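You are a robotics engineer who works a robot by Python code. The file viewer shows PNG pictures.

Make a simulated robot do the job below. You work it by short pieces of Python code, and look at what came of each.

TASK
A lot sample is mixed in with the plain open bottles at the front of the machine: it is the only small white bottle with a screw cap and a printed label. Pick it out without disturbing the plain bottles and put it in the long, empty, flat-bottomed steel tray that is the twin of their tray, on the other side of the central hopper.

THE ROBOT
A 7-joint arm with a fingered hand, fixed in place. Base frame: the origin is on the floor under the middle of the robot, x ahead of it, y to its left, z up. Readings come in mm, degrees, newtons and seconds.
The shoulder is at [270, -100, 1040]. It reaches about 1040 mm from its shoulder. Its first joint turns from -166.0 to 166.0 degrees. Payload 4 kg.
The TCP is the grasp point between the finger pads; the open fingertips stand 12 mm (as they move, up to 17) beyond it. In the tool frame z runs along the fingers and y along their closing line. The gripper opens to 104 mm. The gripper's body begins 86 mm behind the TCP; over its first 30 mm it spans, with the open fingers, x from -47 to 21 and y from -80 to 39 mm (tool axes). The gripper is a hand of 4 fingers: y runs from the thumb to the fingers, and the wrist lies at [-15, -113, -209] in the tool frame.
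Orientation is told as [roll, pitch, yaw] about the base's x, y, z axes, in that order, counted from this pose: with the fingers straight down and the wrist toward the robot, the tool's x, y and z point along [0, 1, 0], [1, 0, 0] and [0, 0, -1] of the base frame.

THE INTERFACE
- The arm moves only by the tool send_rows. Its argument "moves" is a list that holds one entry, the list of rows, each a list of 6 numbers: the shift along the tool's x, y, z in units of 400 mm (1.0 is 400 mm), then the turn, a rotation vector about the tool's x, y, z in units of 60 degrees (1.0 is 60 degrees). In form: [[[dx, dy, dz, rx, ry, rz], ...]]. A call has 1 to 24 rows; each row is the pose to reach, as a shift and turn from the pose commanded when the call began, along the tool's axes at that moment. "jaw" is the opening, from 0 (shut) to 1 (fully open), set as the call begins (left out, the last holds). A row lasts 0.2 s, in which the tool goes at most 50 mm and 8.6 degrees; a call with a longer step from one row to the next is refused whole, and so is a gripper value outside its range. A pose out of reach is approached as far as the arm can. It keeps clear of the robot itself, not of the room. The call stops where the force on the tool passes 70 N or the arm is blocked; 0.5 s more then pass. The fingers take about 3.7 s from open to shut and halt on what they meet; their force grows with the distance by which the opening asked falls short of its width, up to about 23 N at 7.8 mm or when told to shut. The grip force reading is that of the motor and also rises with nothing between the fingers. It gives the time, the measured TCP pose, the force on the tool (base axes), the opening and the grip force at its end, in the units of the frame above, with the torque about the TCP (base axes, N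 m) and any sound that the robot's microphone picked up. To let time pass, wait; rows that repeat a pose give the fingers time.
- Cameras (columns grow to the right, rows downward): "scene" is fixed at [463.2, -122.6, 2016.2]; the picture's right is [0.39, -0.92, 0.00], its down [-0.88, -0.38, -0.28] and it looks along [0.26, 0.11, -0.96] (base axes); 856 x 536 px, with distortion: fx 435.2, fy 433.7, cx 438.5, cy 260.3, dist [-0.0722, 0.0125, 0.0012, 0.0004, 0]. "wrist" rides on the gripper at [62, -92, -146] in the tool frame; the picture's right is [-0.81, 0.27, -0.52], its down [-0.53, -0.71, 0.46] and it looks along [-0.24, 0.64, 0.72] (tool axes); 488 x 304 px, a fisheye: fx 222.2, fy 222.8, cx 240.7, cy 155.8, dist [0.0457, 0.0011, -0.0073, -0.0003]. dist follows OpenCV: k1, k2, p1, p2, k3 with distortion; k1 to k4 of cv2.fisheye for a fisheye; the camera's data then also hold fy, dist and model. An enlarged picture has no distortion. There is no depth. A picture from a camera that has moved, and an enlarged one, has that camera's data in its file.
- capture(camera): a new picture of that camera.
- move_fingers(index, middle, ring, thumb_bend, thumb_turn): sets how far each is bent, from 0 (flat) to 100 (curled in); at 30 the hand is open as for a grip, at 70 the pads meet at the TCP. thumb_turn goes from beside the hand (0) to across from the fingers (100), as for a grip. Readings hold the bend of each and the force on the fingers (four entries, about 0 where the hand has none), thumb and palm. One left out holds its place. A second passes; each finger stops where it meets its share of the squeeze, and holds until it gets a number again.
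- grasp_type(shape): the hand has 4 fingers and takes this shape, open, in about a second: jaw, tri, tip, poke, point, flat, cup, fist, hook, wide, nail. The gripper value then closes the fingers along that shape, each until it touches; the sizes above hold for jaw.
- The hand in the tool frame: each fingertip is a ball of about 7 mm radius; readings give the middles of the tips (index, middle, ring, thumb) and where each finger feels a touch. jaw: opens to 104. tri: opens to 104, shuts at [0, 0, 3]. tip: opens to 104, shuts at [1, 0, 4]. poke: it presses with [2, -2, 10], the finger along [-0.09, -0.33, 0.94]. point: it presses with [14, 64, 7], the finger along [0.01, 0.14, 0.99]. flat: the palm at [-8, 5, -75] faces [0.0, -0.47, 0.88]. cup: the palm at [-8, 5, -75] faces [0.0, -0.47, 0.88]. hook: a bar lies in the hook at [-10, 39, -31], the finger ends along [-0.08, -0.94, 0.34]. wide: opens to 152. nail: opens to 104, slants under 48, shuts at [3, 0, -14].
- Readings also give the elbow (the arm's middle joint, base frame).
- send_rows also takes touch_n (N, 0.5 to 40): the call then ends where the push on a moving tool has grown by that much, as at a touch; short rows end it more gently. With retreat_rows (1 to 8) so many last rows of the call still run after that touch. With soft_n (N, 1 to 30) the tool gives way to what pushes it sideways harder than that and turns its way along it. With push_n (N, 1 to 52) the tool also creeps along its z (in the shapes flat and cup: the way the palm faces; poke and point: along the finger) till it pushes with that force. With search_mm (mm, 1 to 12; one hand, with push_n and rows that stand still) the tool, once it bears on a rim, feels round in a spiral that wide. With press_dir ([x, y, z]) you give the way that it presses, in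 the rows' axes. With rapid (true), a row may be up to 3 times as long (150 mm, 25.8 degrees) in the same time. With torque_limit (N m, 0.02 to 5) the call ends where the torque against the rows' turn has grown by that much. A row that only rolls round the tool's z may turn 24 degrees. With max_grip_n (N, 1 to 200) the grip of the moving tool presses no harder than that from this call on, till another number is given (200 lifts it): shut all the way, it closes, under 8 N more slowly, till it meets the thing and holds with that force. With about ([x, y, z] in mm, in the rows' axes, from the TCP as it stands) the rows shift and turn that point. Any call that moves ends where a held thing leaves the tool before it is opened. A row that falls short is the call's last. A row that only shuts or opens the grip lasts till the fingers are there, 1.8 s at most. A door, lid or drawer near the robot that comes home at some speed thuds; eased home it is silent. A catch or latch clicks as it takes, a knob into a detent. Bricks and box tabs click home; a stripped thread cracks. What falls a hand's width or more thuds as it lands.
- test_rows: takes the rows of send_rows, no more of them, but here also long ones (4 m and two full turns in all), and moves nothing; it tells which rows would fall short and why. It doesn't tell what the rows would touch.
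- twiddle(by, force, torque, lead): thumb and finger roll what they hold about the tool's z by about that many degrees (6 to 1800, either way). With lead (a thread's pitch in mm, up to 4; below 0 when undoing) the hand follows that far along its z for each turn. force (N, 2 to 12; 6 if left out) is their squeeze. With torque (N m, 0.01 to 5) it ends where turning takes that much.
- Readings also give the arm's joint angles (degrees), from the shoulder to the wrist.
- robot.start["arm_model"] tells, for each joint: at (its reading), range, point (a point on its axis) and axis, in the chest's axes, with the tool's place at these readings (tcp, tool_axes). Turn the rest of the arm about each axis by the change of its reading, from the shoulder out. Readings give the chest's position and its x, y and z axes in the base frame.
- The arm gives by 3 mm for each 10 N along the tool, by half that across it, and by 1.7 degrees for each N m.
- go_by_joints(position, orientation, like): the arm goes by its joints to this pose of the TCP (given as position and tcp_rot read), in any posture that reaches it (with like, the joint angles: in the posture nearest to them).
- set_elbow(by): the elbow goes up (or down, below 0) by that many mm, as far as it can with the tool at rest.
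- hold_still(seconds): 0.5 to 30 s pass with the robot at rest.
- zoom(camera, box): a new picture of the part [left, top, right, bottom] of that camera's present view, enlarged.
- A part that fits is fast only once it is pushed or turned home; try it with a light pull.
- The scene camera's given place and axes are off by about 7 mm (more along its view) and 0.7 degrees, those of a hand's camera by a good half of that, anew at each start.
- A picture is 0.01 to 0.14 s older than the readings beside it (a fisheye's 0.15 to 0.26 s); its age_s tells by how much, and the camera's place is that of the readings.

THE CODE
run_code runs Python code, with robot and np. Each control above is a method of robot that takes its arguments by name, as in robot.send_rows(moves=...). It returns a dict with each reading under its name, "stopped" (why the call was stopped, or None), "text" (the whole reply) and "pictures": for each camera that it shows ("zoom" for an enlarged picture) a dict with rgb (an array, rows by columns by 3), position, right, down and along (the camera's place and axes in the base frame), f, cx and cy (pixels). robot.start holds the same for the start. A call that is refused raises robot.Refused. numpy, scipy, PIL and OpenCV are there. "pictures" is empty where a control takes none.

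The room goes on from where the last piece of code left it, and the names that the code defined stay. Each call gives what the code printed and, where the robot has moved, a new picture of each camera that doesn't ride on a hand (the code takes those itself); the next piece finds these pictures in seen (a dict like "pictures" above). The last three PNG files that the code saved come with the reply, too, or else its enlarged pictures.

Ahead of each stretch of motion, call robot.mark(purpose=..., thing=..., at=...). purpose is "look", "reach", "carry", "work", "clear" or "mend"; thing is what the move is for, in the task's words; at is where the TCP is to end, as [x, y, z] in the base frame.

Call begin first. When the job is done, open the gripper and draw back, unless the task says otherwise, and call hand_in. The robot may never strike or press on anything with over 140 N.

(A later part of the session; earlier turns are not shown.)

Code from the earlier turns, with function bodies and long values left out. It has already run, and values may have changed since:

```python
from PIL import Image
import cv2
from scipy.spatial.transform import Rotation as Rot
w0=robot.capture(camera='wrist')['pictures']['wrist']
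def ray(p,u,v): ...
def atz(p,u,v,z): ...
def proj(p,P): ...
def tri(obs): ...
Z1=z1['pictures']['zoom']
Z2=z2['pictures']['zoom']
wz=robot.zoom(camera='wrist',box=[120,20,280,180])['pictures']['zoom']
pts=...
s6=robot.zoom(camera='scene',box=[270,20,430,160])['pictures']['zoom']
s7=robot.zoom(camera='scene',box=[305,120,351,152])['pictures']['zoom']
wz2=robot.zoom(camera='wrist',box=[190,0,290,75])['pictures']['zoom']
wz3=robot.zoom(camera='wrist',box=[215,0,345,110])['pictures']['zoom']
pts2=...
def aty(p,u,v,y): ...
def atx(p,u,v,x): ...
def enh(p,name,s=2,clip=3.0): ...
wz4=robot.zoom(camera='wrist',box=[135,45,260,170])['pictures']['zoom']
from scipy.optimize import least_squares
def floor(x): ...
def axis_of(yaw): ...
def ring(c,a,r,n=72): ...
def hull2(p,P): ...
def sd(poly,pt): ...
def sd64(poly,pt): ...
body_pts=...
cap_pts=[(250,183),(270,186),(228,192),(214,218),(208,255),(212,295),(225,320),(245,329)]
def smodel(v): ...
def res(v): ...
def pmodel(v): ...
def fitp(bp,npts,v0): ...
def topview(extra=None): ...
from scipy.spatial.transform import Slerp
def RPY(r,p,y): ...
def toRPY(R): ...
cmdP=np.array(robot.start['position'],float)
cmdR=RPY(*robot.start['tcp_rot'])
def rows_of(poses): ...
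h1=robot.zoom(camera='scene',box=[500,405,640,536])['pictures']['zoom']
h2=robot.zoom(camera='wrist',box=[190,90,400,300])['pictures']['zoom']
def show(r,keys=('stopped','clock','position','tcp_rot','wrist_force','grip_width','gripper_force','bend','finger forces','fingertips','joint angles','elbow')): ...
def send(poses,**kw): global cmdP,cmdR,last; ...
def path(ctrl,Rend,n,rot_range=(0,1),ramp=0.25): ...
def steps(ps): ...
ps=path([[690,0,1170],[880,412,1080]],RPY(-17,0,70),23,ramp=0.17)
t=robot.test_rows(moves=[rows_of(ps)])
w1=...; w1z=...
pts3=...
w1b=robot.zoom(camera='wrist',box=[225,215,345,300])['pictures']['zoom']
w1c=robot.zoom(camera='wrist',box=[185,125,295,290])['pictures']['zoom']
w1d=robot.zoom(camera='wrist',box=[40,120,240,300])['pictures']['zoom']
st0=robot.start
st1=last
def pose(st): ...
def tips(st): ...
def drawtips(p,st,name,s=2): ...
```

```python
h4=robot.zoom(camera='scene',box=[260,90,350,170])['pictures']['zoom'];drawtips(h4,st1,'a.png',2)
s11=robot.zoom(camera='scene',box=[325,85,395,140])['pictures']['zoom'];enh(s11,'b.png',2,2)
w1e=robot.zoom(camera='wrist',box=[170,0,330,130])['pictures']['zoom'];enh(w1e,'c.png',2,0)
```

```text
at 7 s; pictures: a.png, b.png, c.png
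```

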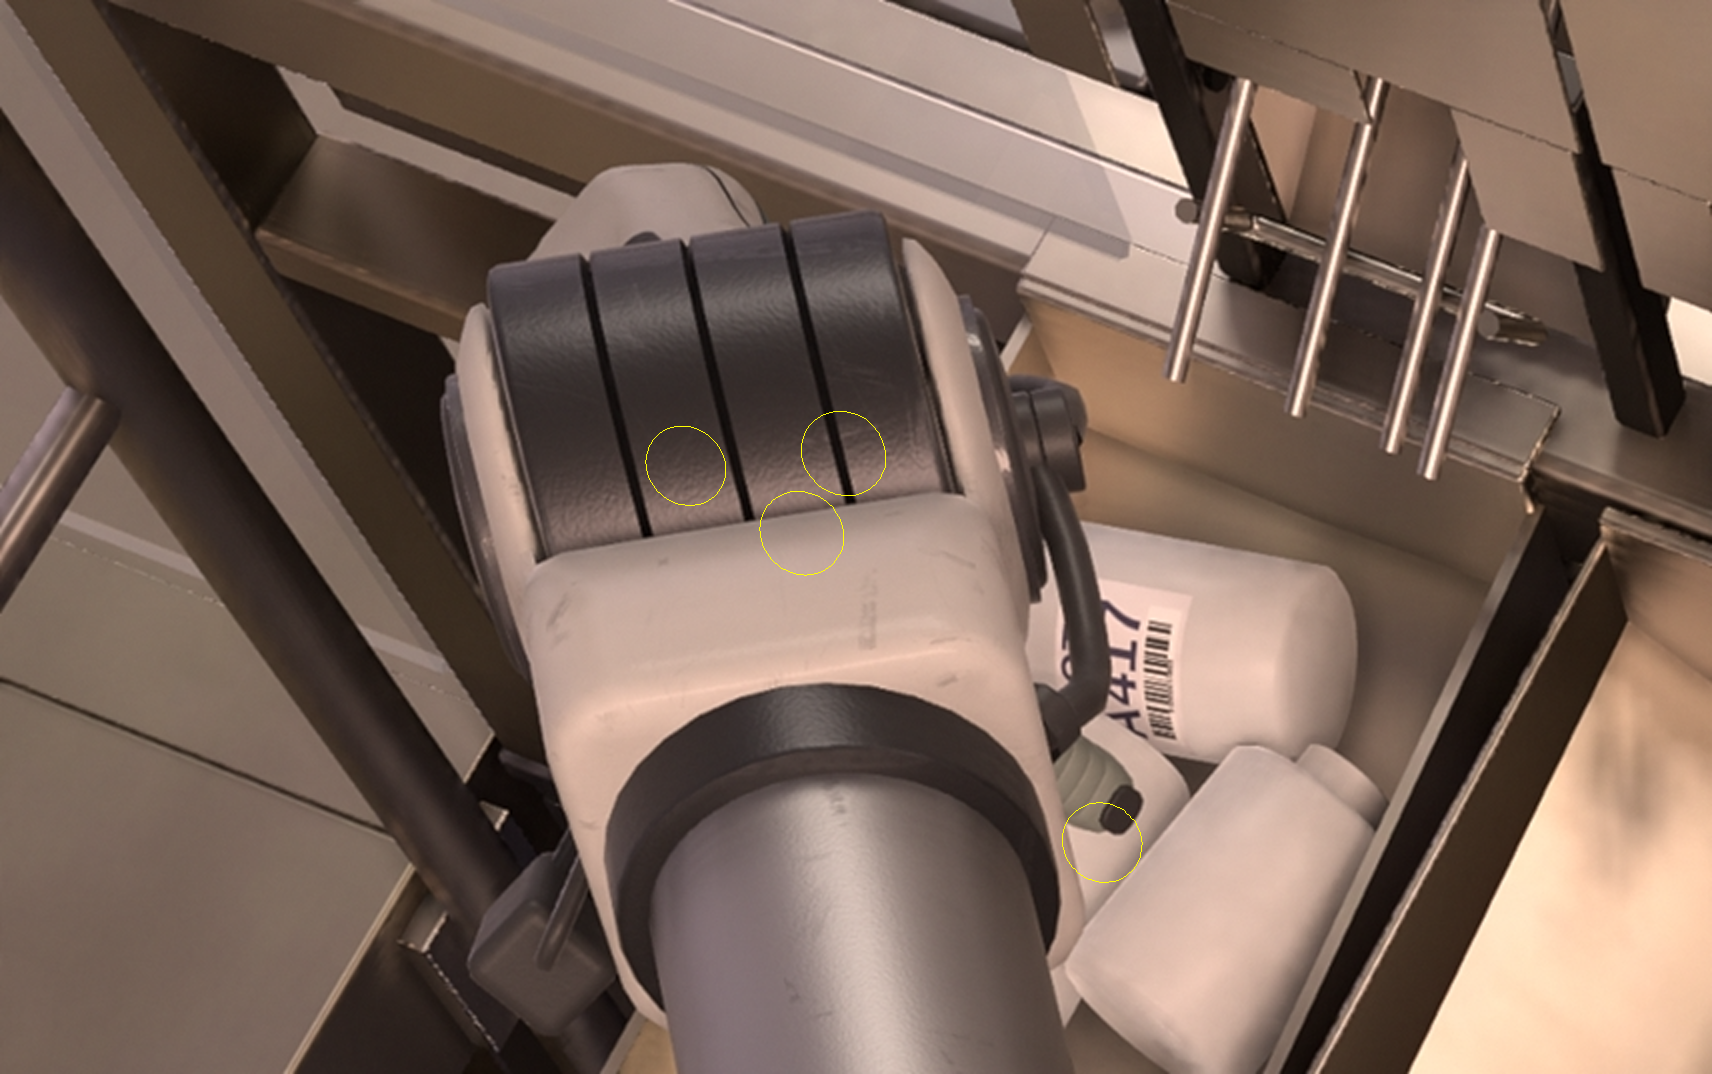

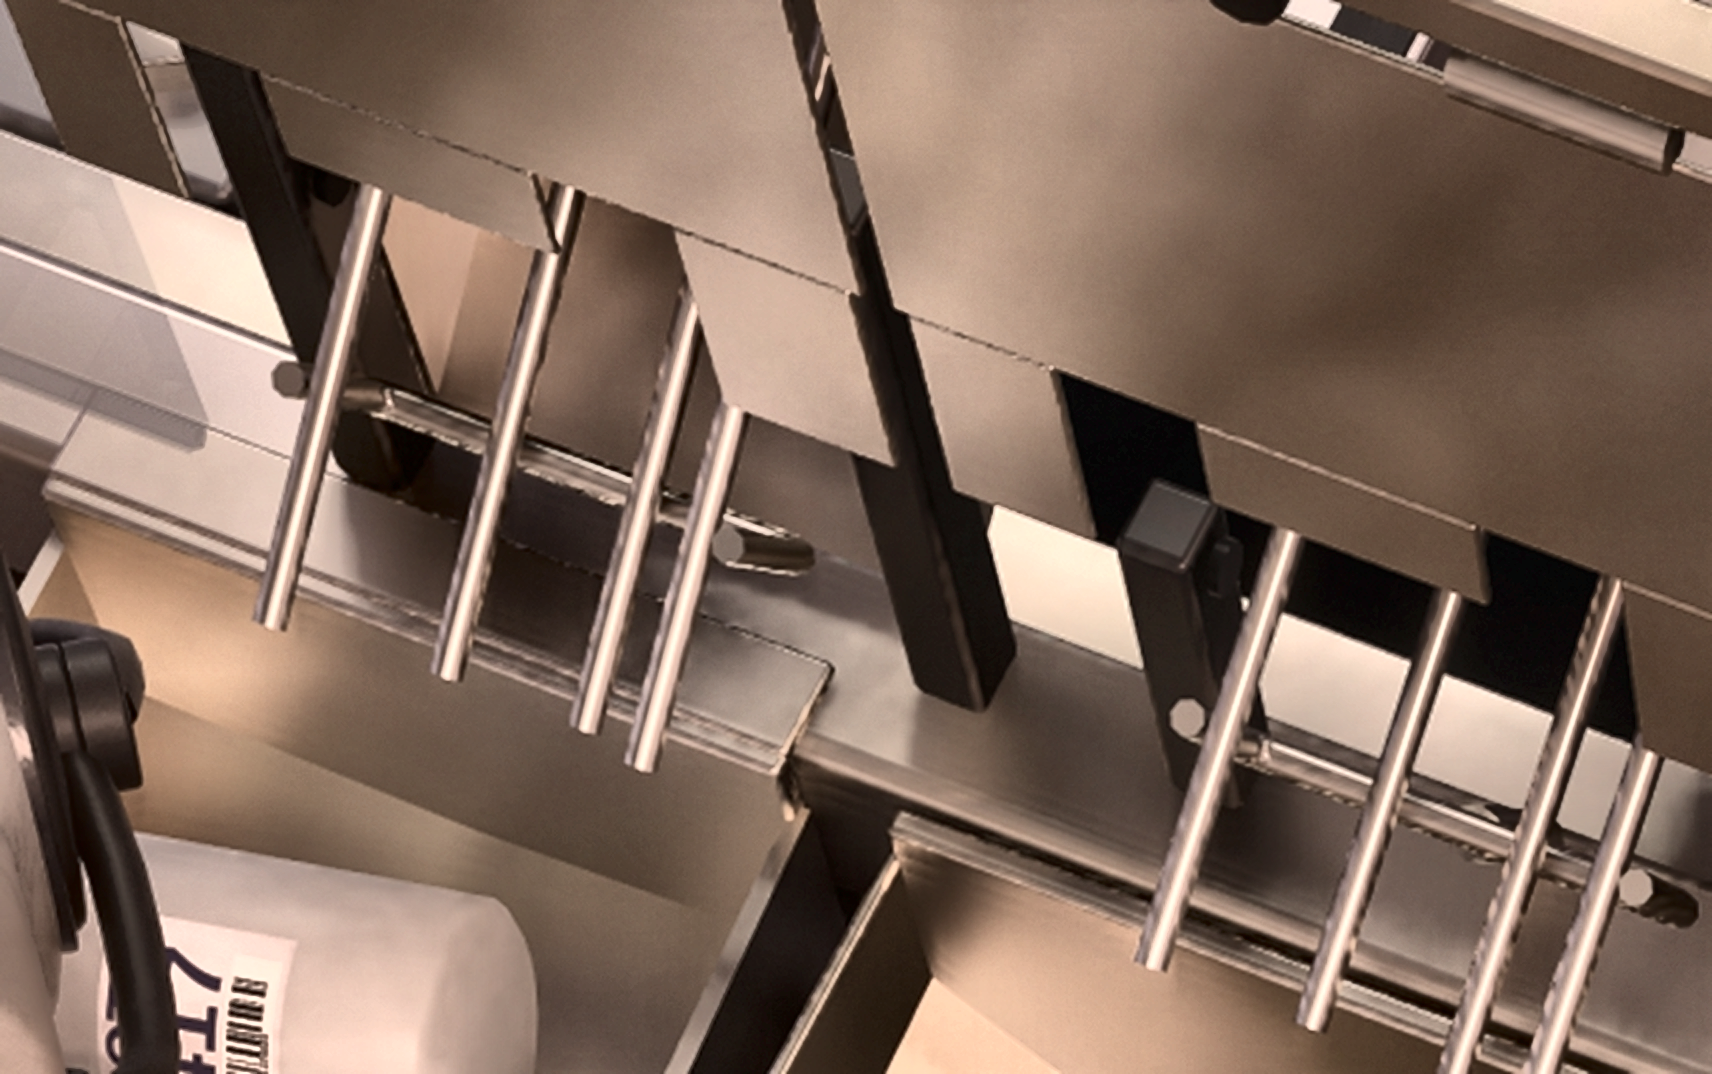

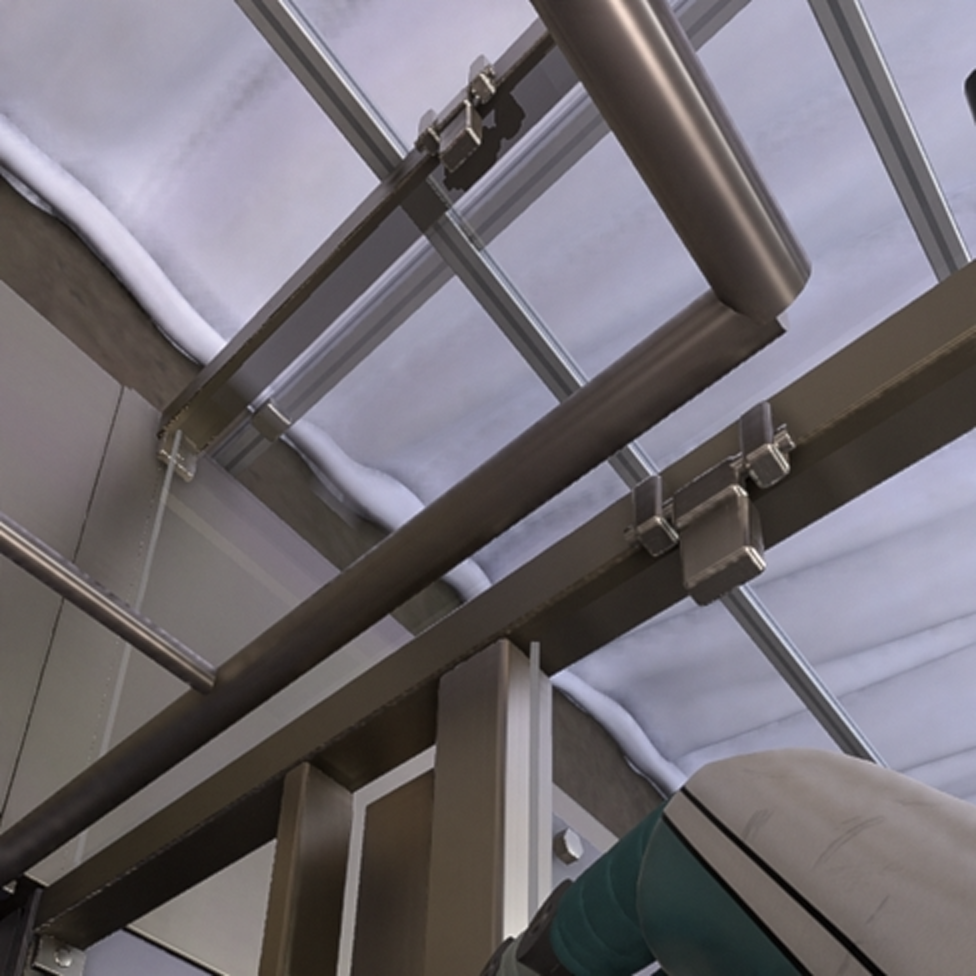

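```python
for p in (wz,wz2,wz3,wz4,h2,w0): p['st']=st0
for p in (w1,w1z,w1b,w1c,w1d,w1e): p['st']=st1
H=lambda p,u,v:(p,(u-.5)/2,(v-.5)/2)
obs={}
obs.update({k:v for k,v in pts.items() if not k.startswith('far')})
obs.update({'R '+k:v for k,v in pts2.items() if k not in('bolt2',)})
obs.update({'L '+k:v for k,v in pts3.items() if k!='rod'})
obs.update({
'L rod3':[H(w1b,222,441),H(s11,584,727)],
'L rod4':[H(w1b,257,567),H(s11,640,765)],
'L stub':[H(w1b,451,611),H(s11,729,546)],
'L flange':[H(w1b,246,551),H(s11,831,666)],
'L flap a':[H(w1b,662,686),H(s11,722,402)],
'L flap b':[H(w1b,683,909),H(s11,895,466)],
'L flap c':[H(w1b,778,535),H(s11,556,252)],
'L flap d':[H(w1b,931,725),H(s11,675,229)],
'L floor bolt':[H(w1c,106,87),(Z2,158,223)],
'L bin near':[H(w1d,345,682),(Z1,489,294)],
'L wall end':[H(w1z,805,315),H(s11,58,538)],
'L plate bolt':[H(w1e,570,846),(s6,150,191)],
'L midrail':[H(w1e,210,680),(Z1,230,68)],
})
tipobs=[(H(w1c,563,146),st1,0),(H(w1c,330,835),st1,3),(H(h2,226,256),st0,0),(H(h2,276,287),st0,1),(H(h2,98,712),st0,3),(H(h1,808,128),st0,0),(H(h1,672,632),st0,3),(H(h4,1092,790),st1,3)]
def corr(p,x):
    q=dict(p)
    if 'st' in p:
        P,R=pose(p['st']);dP=R@x[6:9];dR=Rot.from_rotvec(R@np.radians(x[9:12])).as_matrix()
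    else: dP=x[:3];dR=Rot.from_rotvec(np.radians(x[3:6])).as_matrix()
    q['position']=p['position']+dP
    for k in('right','down','along'): q[k]=dR@p[k]
    return q
def tric(o,x): return tri([(corr(p,x),u,v) for p,u,v in o])
def bres(x):
    out=[]
    for k,o in obs.items():
        X,_=tric(o,x)
        for p,u,v in o:
            oo,d=ray(corr(p,x),u,v);e=(X-oo)-d*(d@(X-oo));out+=list(e/(0.7 if 'L ' not in k else 0.5))
    for (p,u,v),st,i in tipobs:
        X=tips(st)[i];oo,d=ray(corr(p,x),u,v);e=(X-oo)-d*(d@(X-oo));out+=list(e/1.0)
    out+=list(x[:3]/7)+list(x[3:6]/.5)+list(x[6:9]/3)+list(x[9:12]/.3)
    return np.array(out)
ba=least_squares(bres,np.zeros(12),loss='soft_l1');X12=ba.x
np.set_printoptions(precision=2,suppress=True);print(X12,ba.cost);np.set_printoptions(precision=1,suppress=True)
for k,o in obs.items():
    X,e=tric(o,X12);print(k,X,np.array(e))
print(ba.fun[-12-24:-12].reshape(-1,3))
```

```text
[-12.84  -1.22   2.88  -0.31  -0.09  -0.04   0.66   2.33   0.91  -0.47
  -0.15  -0.59] 23.847601806569518
near left top [ 599.2 -227.4  984.4] [0.2 0.2]
near right top [ 600.1 -363.1  982.9] [0.6 0.6]
pin end [ 559.  -316.3  921.6] [0.1 0.1]
near left bottom [ 599.4 -225.4  913.7] [0.1 0.1]
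near right bottom [ 599.4 -363.8  912.5] [0.8 0.8]
bin near left [789.  -85.3 986.6] [0.1 0.1]
bin near right [ 789.7 -219.2  984.5] [0.3 0.3]
bin far right [ 998.8 -219.7  988.4] [1.1 1.1]
knob [ 764.5 -151.8  918.7] [0.5 0.5]
R rod1 [ 967.4 -264.7 1036.9] [0.3 0.3]
R rod2 [ 979.  -282.8 1019.3] [0.4 0.4]
R rod3 [ 978.5 -304.8 1020.5] [0.4 0.4]
R rod4 [ 967.4 -322.6 1037. ] [0.5 0.5]
R flap br [ 994.3 -353.5 1124.8] [1. 1.]
R flap tr [ 994.4 -354.5 1213.4] [0.1 0.1]
R flap bl [ 995.  -224.6 1088.9] [0.2 0.2]
R bar r [ 994.9 -358.8 1223.7] [0.4 0.4]
R knob [ 990.  -289.4 1225.4] [0. 0.]
R bolt [1277.  -436.6  956.9] [0.3 0.3]
R far left top [ 998.5 -232.9  984.6] [0.6 0.6]
R far right top [ 996.9 -370.5  985.4] [0.7 0.7]
R far left floor [ 991.5 -235.9  952.7] [1.7 1.7]
R far right floor [ 994.4 -368.2  950.4] [0.2 0.2]
L label tr [938.8 429.3 988.9] [0. 0.]
L label br [943.8 402.1 990. ] [0. 0.]
L 7 tr [936.2 419.9 988.6] [0. 0.]
L T tr [928.9 425.9 986.4] [0. 0.]
L bar tr [936.1 408.6 988.2] [0. 0.]
L bar br [936.8 403.7 988.8] [0.1 0.1]
L corner floor [991.9 466.4 949.6] [0.1 0.1]
L rod3 [ 976.6  365.7 1019.5] [0.1 0.1]
L rod4 [ 965.5  347.8 1036. ] [0.1 0.1]
L stub [ 991.5  343.  1055. ] [0.2 0.2]
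L flange [1011.   347.8  998.2] [0. 0.]
L flap a [ 991.7  337.  1089.4] [0. 0.]
L flap b [ 992.1  311.5 1089.1] [0. 0.]
L flap c [ 992.2  357.3 1108.9] [0.2 0.2]
L flap d [ 992.   336.6 1125.1] [0.3 0.3]
L floor bolt [1045.6  743.6  564.7] [0.1 0.1]
L bin near [787.9 328.9 985.2] [0.3 0.3]
L wall end [992.3 467.7 985.5] [0.1 0.1]
L plate bolt [1094.8  681.9  955.6] [0.2 0.2]
L midrail [947.3 735.1 859. ] [0. 0.]
[[ 1.4 -0.1  1.6]
 [ 0.2  0.3  0.2]
 [-0.  -0.3  0.1]
 [ 0.3  0.1  0.2]
 [ 0.8  1.7 -0.5]
 [-1.   0.9 -0.3]
 [ 0.2  0.9 -0.3]
 [ 1.3 -1.   0.1]]
at 7 s; pictures: none, as the robot has not moved
```

```python
C=lambda p:corr(p,X12)
s7c=C(s7);w1zc=C(w1z);Z2c=C(Z2)
SL=(950-914)/(992-600)
def floor(x): return 950-(992-x)*SL
wb=[(630,410),(636,500),(643,600),(650,700),(440,803),(490,798),(535,793),(370,660),(370,700)]
wc=[(417,350),(425,330),(455,316),(500,311),(545,314),(571,324),(575,350),(576,375)]
def smodel2(v):
    x,y,z,yaw,pit,R,L,rc,Lb=v
    a=np.array([np.cos(yaw)*np.cos(pit),np.sin(yaw)*np.cos(pit),np.sin(pit)]);c=np.array([x,y,z])
    body=np.vstack([ring(c,a,R-2),ring(c+2*a,a,R),ring(c+a*Lb,a,R)])
    cap=np.vstack([ring(c+a*(L-12),a,rc),ring(c+a*(L-1),a,rc),ring(c+a*L,a,rc-1)])
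    return c,a,body,cap
def res(v):
    c,a,b,cp=smodel2(v)
    return [sd64(hull2(s7c,b),np.array(q,float)) for q in body_pts+[(318,149)]]+[sd64(hull2(s7c,cp),np.array(q,float)) for q in cap_pts]+[2*sd64(hull2(w1zc,b),np.array(q,float)/2) for q in wb+[(628,403)]]+[2*sd64(hull2(w1zc,cp),np.array(q,float)/2) for q in wc]+[0.05*(v[8]-56)]
r=least_squares(res,[950,380,968,np.radians(100),0,22.5,75,13.5,57],x_scale=[1,1,1,.02,.02,1,1,1,1]);vS2=r.x
print(r.x,np.degrees(r.x[3:5]),np.array(r.fun))
Sc,Sa,Sb,Scp=smodel2(vS2);Se=Sc+Sa*vS2[6];print(Sc,Se,floor(Sc[0]))
print('wall inner',[atz(w1zc,u/2,v/2,985.3) for u,v in [(400,172),(600,247),(800,321)]],[atz(s7c,u,v,985.3) for u,v in [(243,0),(0,441)]])
print('wall outer',[atz(w1zc,u/2,v/2,985.3) for u,v in [(400,153),(600,230),(805,308)]],[atz(s7c,u,v,985.3) for u,v in [(227,0),(0,412)]])
print('right wall',[atz(s7c,u,v,985.3) for u,v in [(830,150),(640,530)]])
Z2o=Z2;Z2=Z2c
vA=fitp([(358,199),(375,197),(410,209),(445,232),(465,258),(320,265),(282,335),(286,350),(385,402),(400,385)],[(294,378),(310,395),(345,409),(355,400),(299,368)],[915,415,np.radians(180),23,57,74,12])
vB=fitp([(494,235),(440,297),(395,354),(410,387),(450,421),(485,436),(510,234),(550,262),(570,280)],[(537,233),(560,243),(579,264),(530,240)],[860,380,np.radians(-12),23,57,74,12])
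print(pmodel(vB)[3].max(0),pmodel(vB)[2].max(0),pmodel(vA)[2].max(0))
im=cv2.resize(w1z['rgb'],None,fx=2,fy=2)
for q in proj(w1zc,np.vstack([Sb,Scp,*pmodel(vA)[2:],*pmodel(vB)[2:]]))*2: cv2.circle(im,tuple(int(k) for k in q),1,(0,255,0),-1)
Image.fromarray(im).save('a.png')
drawtips(C(w1c),st1,'b.png')
w1f=robot.zoom(camera='wrist',box=[240,105,305,170])['pictures']['zoom'];w1f['st']=st1;drawtips(C(w1f),st1,'c.png')
```

```text
[947.4 379.2 968.9   1.7  -0.1  22.3  74.7  13.6  59.3] [99.5 -3.2] [ 0.6 -0.5 -0.5  0.4 -0.1 -1.1 -0.1 -0.7 -0.3  1.7 -2.2 -0.5 -0.1  0.4
 -0.3 -1.5 -0.9  0.3  0.9  0.5 -1.4 -0.1  0.3  0.4  0.5  0.2 -0.1  0.
  1.1  0.6  0.   0.3  1.1 -0.9 -0.2  1.1 -0.2  0.1  0.6  0.2]
[947.4 379.2 968.9] [935.1 452.7 964.8] 945.9060765402379
wall inner [array([896.7, 464. , 985.3]), array([939.3, 464.8, 985.3]), array([991.3, 466. , 985.3])] [array([975.6, 466.4, 985.3]), array([872.3, 463.6, 985.3])]
wall outer [array([896.1, 467.1, 985.3]), array([938.9, 467.8, 985.3]), array([992.5, 469. , 985.3])] [array([974.4, 469.2, 985.3]), array([877.7, 466.5, 985.3])]
right wall [array([990.7, 347.8, 985.3]), array([903.2, 344.4, 985.3])]
[916.8 416.8   3.1  22.1  59.7  71.3  11.1] 177.73202725374742 [-0.1  0.7 -0.3 -0.3  0.  -0.4  0.8  0.1 -0.6 -0.1 -0.1 -1.2  1.3  0.2
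 -0.4 -0.3  0.3 -0.3 -0.2]
[859.6 379.3  -0.2  21.5  59.9  72.3   9.6] -12.448592869033119 [ 0.7 -0.4  0.4  0.5 -0.4 -0.1 -1.   0.5 -0.   0.5 -0.3  0.3 -0.6 -0.4
  0.3 -0.2 -0.5]
[932.2 375.2 975.5] [925.1 399.9 986.2] [918.7 441.2 987.1]
at 7 s; pictures: a.png, b.png, c.png
```

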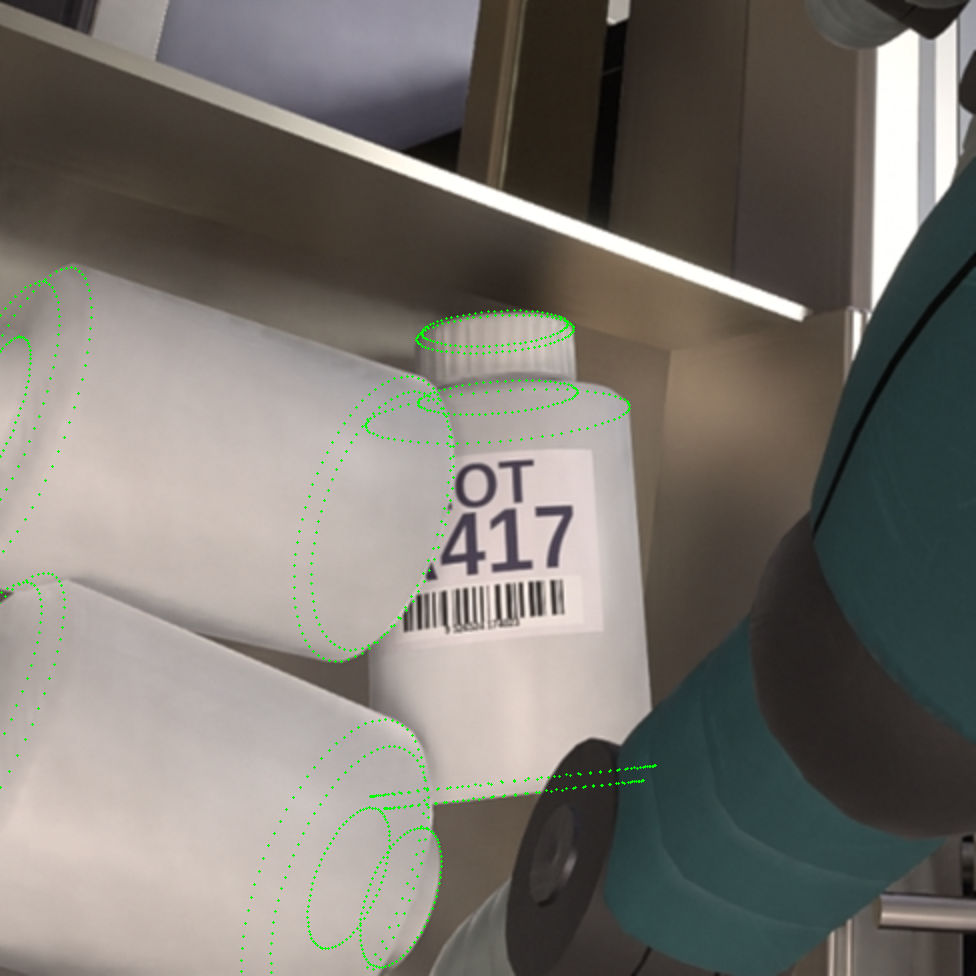

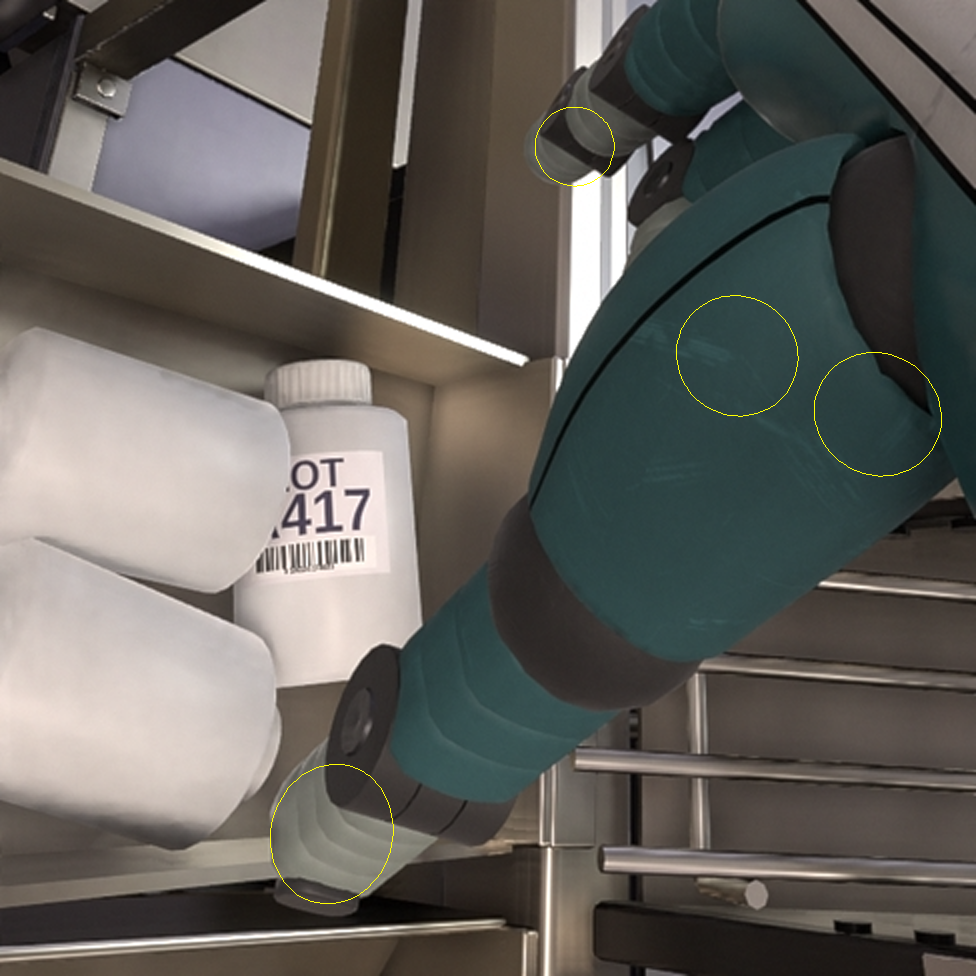

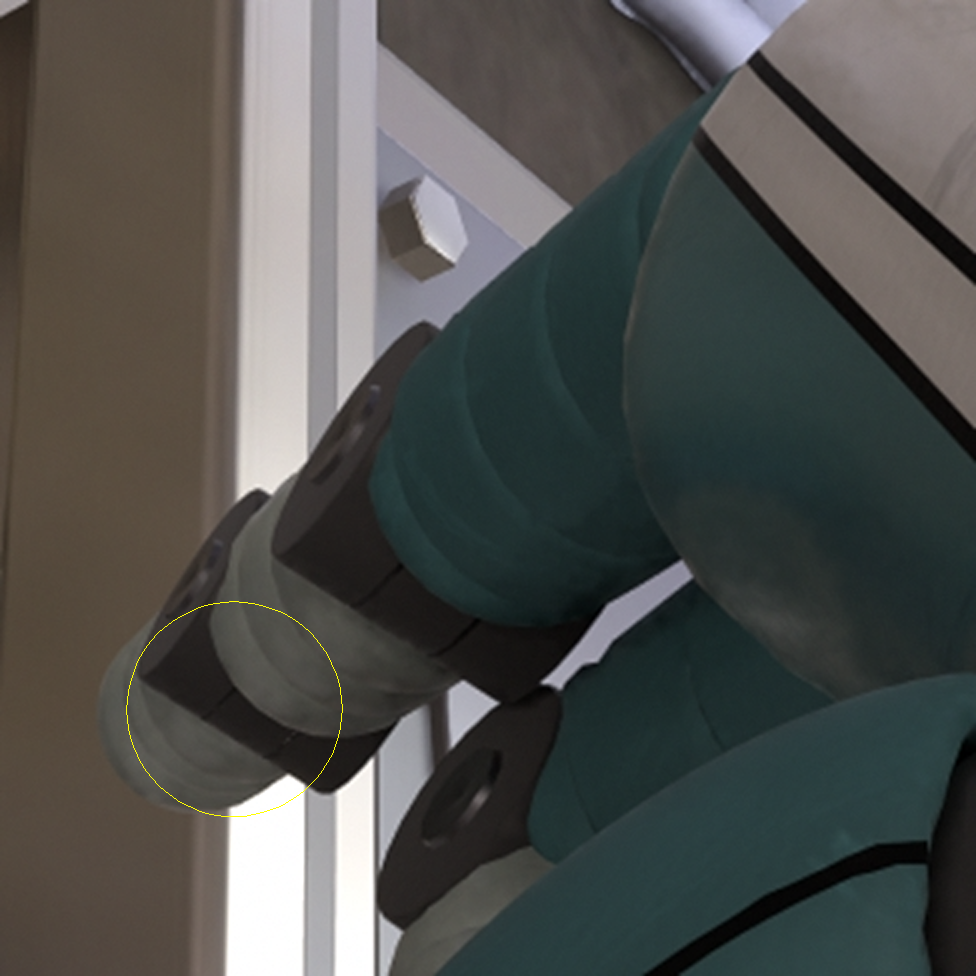

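```python
def toolpt(p,u,v,xt):
    P,R=pose(p['st']);o,d=ray(C(p),u,v);o=R.T@(o-P);d=R.T@d;return o+d*(xt-o[0])/d[0]
for xt in (-3,-6,-9): print('middle PIP',toolpt(w1f,462/2,795/2,xt))
for xt in (7,9,11): print('index PIP',toolpt(w1f,347/2,435/2,xt),'DIP',toolpt(w1f,200/2,575/2,xt))
Rg=RPY(-32,0,114)
Itip=np.array([919.7,456.3,969.5])
G=Itip-Rg@[0,47.5,3]
print(G,'thumb',G+Rg@[0.5,-49,3],'cam',G+Rg@[62,-92,-146])
print('bottle in tool',Rg.T@(Sc-G),Rg.T@(Se-G))
for q in ([976.6,365.7,1019.5],[976.6,387.7,1019.5],[965.5,347.8,1036],[965.5,405.8,1036],[991.5,343,1055],[992,337,1089],[992,380,1109],[990,300,1224]): print(q,Rg.T@(np.array(q)-G))
Pre=G-36*Rg[:,2]
ps=path([Pre-35*Rg[:,2],Pre],Rg,9,ramp=0.25)
print(Pre,steps(ps));print(robot.test_rows(moves=[rows_of(ps+[(G,Rg)])])['text'])
```

```text
middle PIP [ -3.   33.5 -27.6]
middle PIP [ -6.   39.2 -22.2]
middle PIP [ -9.   45.  -16.7]
index PIP [  7.   64.  -18.9] DIP [ 7.  62.7 -2.7]
index PIP [  9.   58.4 -23.5] DIP [ 9.  57.1 -7.9]
index PIP [ 11.   52.7 -28.1] DIP [ 11.   51.5 -13.1]
[937.6 412.3 972. ] thumb [958.6 368.  969.2] cam [ 856.3  275.4 1063. ]
bottle in tool [  5.4 -34.2   0.3] [-8.2 37.9 13.7]
[976.6, 365.7, 1019.5] [-39.3 -58.4 -31.4]
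[976.6, 387.7, 1019.5] [-46.9 -38.3 -26.6]
[965.5, 347.8, 1036] [-33.3 -70.2 -54.6]
[965.5, 405.8, 1036] [-53.3 -17.3 -42.1]
[991.5, 343, 1055] [-61.9 -85.2 -59.2]
[992, 337, 1089] [-78.2 -90.9 -89.1]
[992, 380, 1109] [-103.6  -51.6  -96.7]
[990, 300, 1224] [-135.4 -123.9 -212.5]
[ 920.1  404.5 1002.6] (np.float64(13.04151061744648), np.float64(6.840907387430558))
every row is in reach
fingertips at the last pose, as now bent (base frame): [[914.0, 466.0, 972.0], [923.0, 401.0, 1018.0], [932.0, 403.0, 1033.0], [962.0, 358.0, 972.0]]
at 7 s; pictures: scene
```

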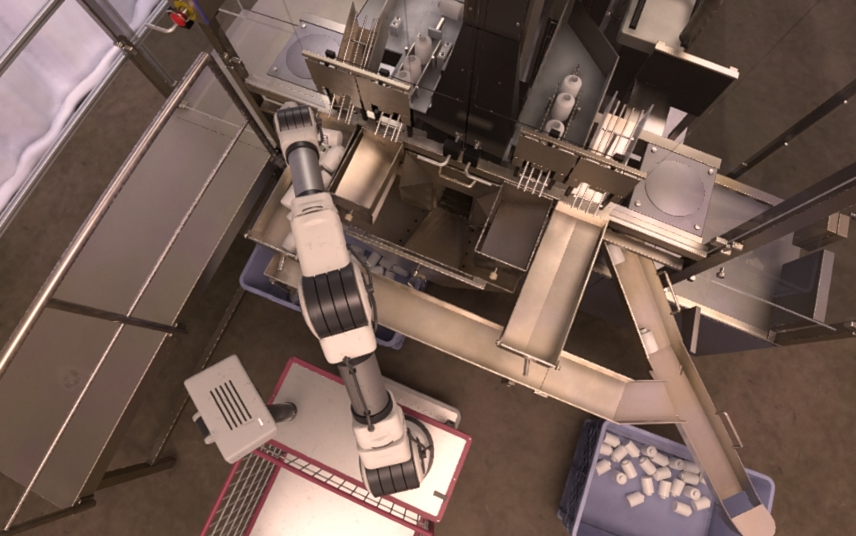

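```python
robot.mark(purpose='reach',thing='lot sample bottle',at=[float(k) for k in G])
st2=send(ps,jaw=0.80)
w2=robot.capture(camera='wrist')['pictures']['wrist'];w2['st']=st2
w2z=robot.zoom(camera='wrist',box=[180,115,290,290])['pictures']['zoom'];w2z['st']=st2
w2y=robot.zoom(camera='wrist',box=[195,120,285,210])['pictures']['zoom'];w2y['st']=st2
def overlay(p,st,name,shift=np.zeros(3),model=True):
    pc=C(p);pc['position']=pc['position']+shift
    im=cv2.resize(p['rgb'],None,fx=2,fy=2,interpolation=cv2.INTER_CUBIC)
    for T in tips(st)[[0,3]]+shift:
        d=T-pc['position'];d/=np.linalg.norm(d)
        cv2.polylines(im,[(proj(pc,ring(T,d,7.2))*2+.5).astype(np.int32)],True,(255,255,0),1)
    if model:
        for q in proj(pc,np.vstack([Sb,Scp]))*2+.5: cv2.circle(im,tuple(int(k) for k in q),1,(0,255,0),-1)
        cv2.polylines(im,[(proj(pc,[[880,463.7,985.3],[991.3,466.1,985.3]])*2+.5).astype(np.int32)],False,(255,0,0),1)
    Image.fromarray(im).save(name)
overlay(w2z,st2,'a.png');enh(w2y,'b.png',2,0);enh(w2,'c.png',2,0)
print(tips(st2))
```

```text
clock: 8.9
position: [919.6, 403.4, 1004.3]
tcp_rot: [-32.1, 0.0, 114.2]
wrist_force: [0.4, 0.0, -0.5]
ft_torque: [0.03, 0.01, -0.05]
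grip_width: 82.9
gripper_force: 0.1
shape: tip
bend: [38.0, 93.0, 95.0, 38.0, 98.0]
finger forces: [0.0, 0.0, 0.0, 0.0, 0.0, 0.0]
fingertips: [[0.3, 48.6, 3.8], [-9.1, -4.9, -47.2], [-25.5, -6.4, -54.3], [0.3, -48.7, 3.0]]
joint angles: [-11.3, 52.8, 40.1, 65.0, 6.4, 35.8, -100.8]
elbow: [614.6, -4.3, 1270.4]
joints allow a turn about the tool's z of: [210.0, -50.0]
chest position: [271.5, -0.5, 1038.4]
chest axes: [[1.0, -0.0001, -0.002], [0.0001, 1.0, 0.0001], [0.002, -0.0001, 1.0]]
[[ 901.3  448.5 1000.9]
 [ 905.8  391.8 1049.1]
 [ 915.6  394.6 1063.8]
 [ 940.8  359.5 1001.6]]
at 9 s; pictures: scene, a.png, b.png, c.png
```

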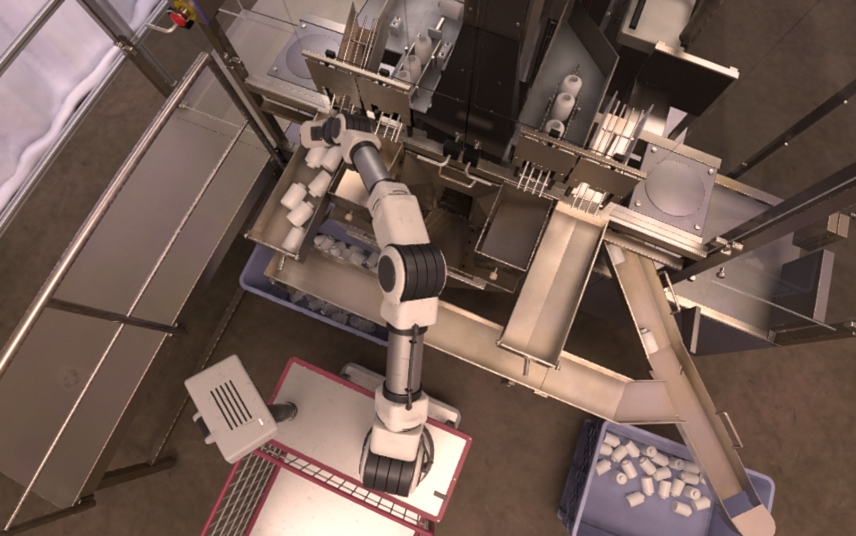

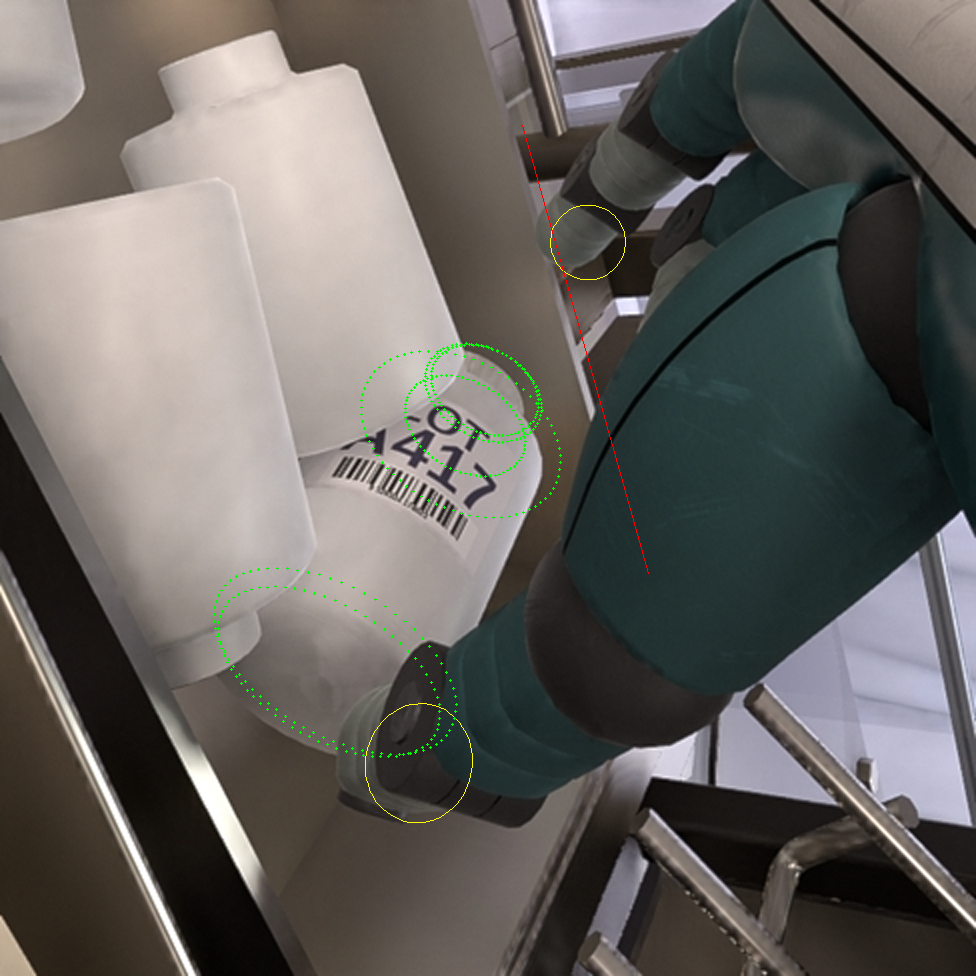

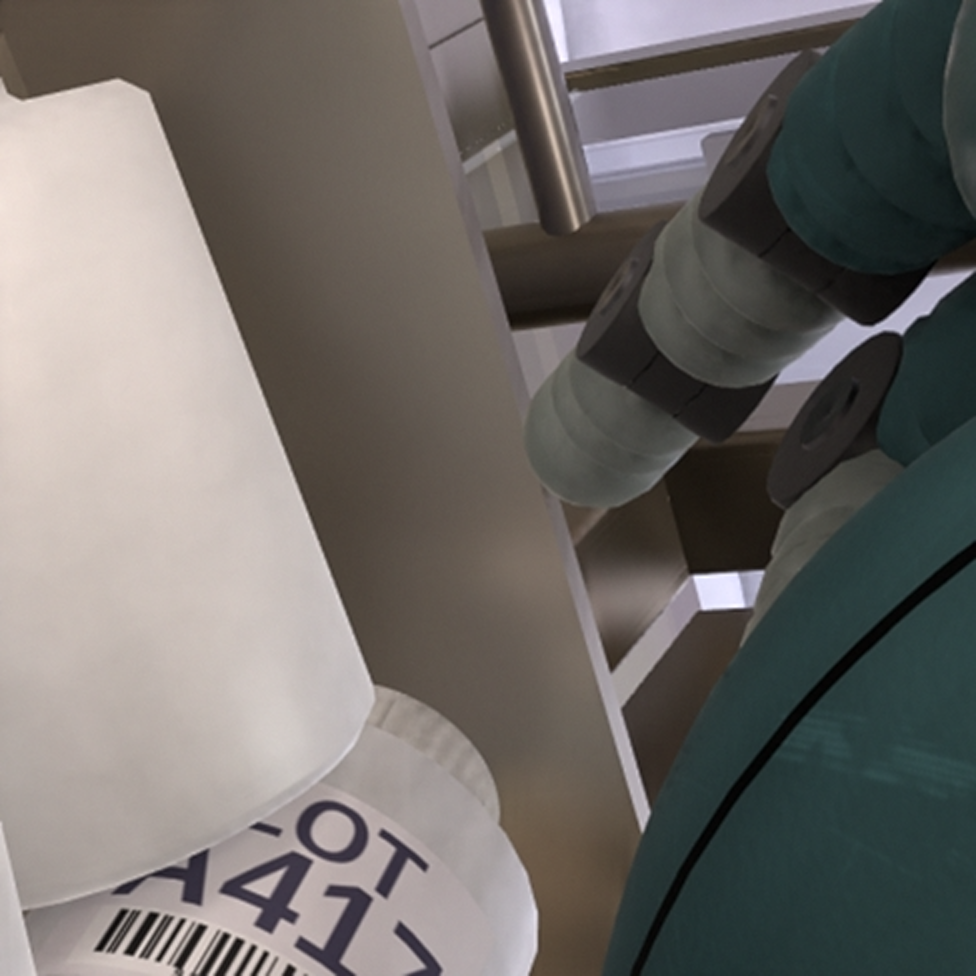

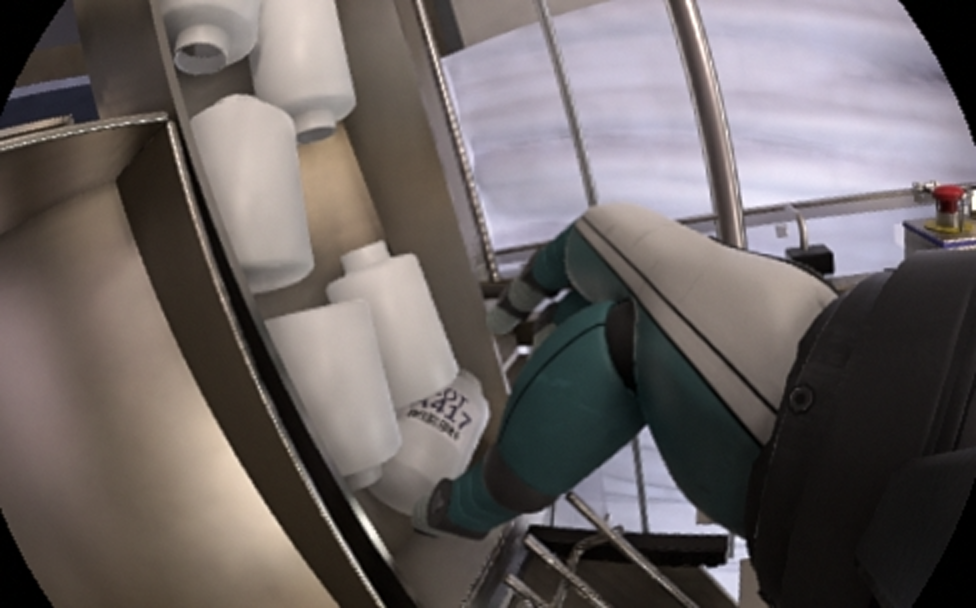

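```python
w2x=robot.zoom(camera='wrist',box=[180,180,260,275])['pictures']['zoom'];w2x['st']=st2;enh(w2x,'a.png',2,2)
w2w=robot.zoom(camera='wrist',box=[220,220,330,304])['pictures']['zoom'];w2w['st']=st2;enh(w2w,'b.png',2,2)
h5=robot.zoom(camera='scene',box=[285,105,365,170])['pictures']['zoom'];drawtips(C(h5),st2,'c.png',1)
```

```text
at 9 s; pictures: a.png, b.png, c.png
```

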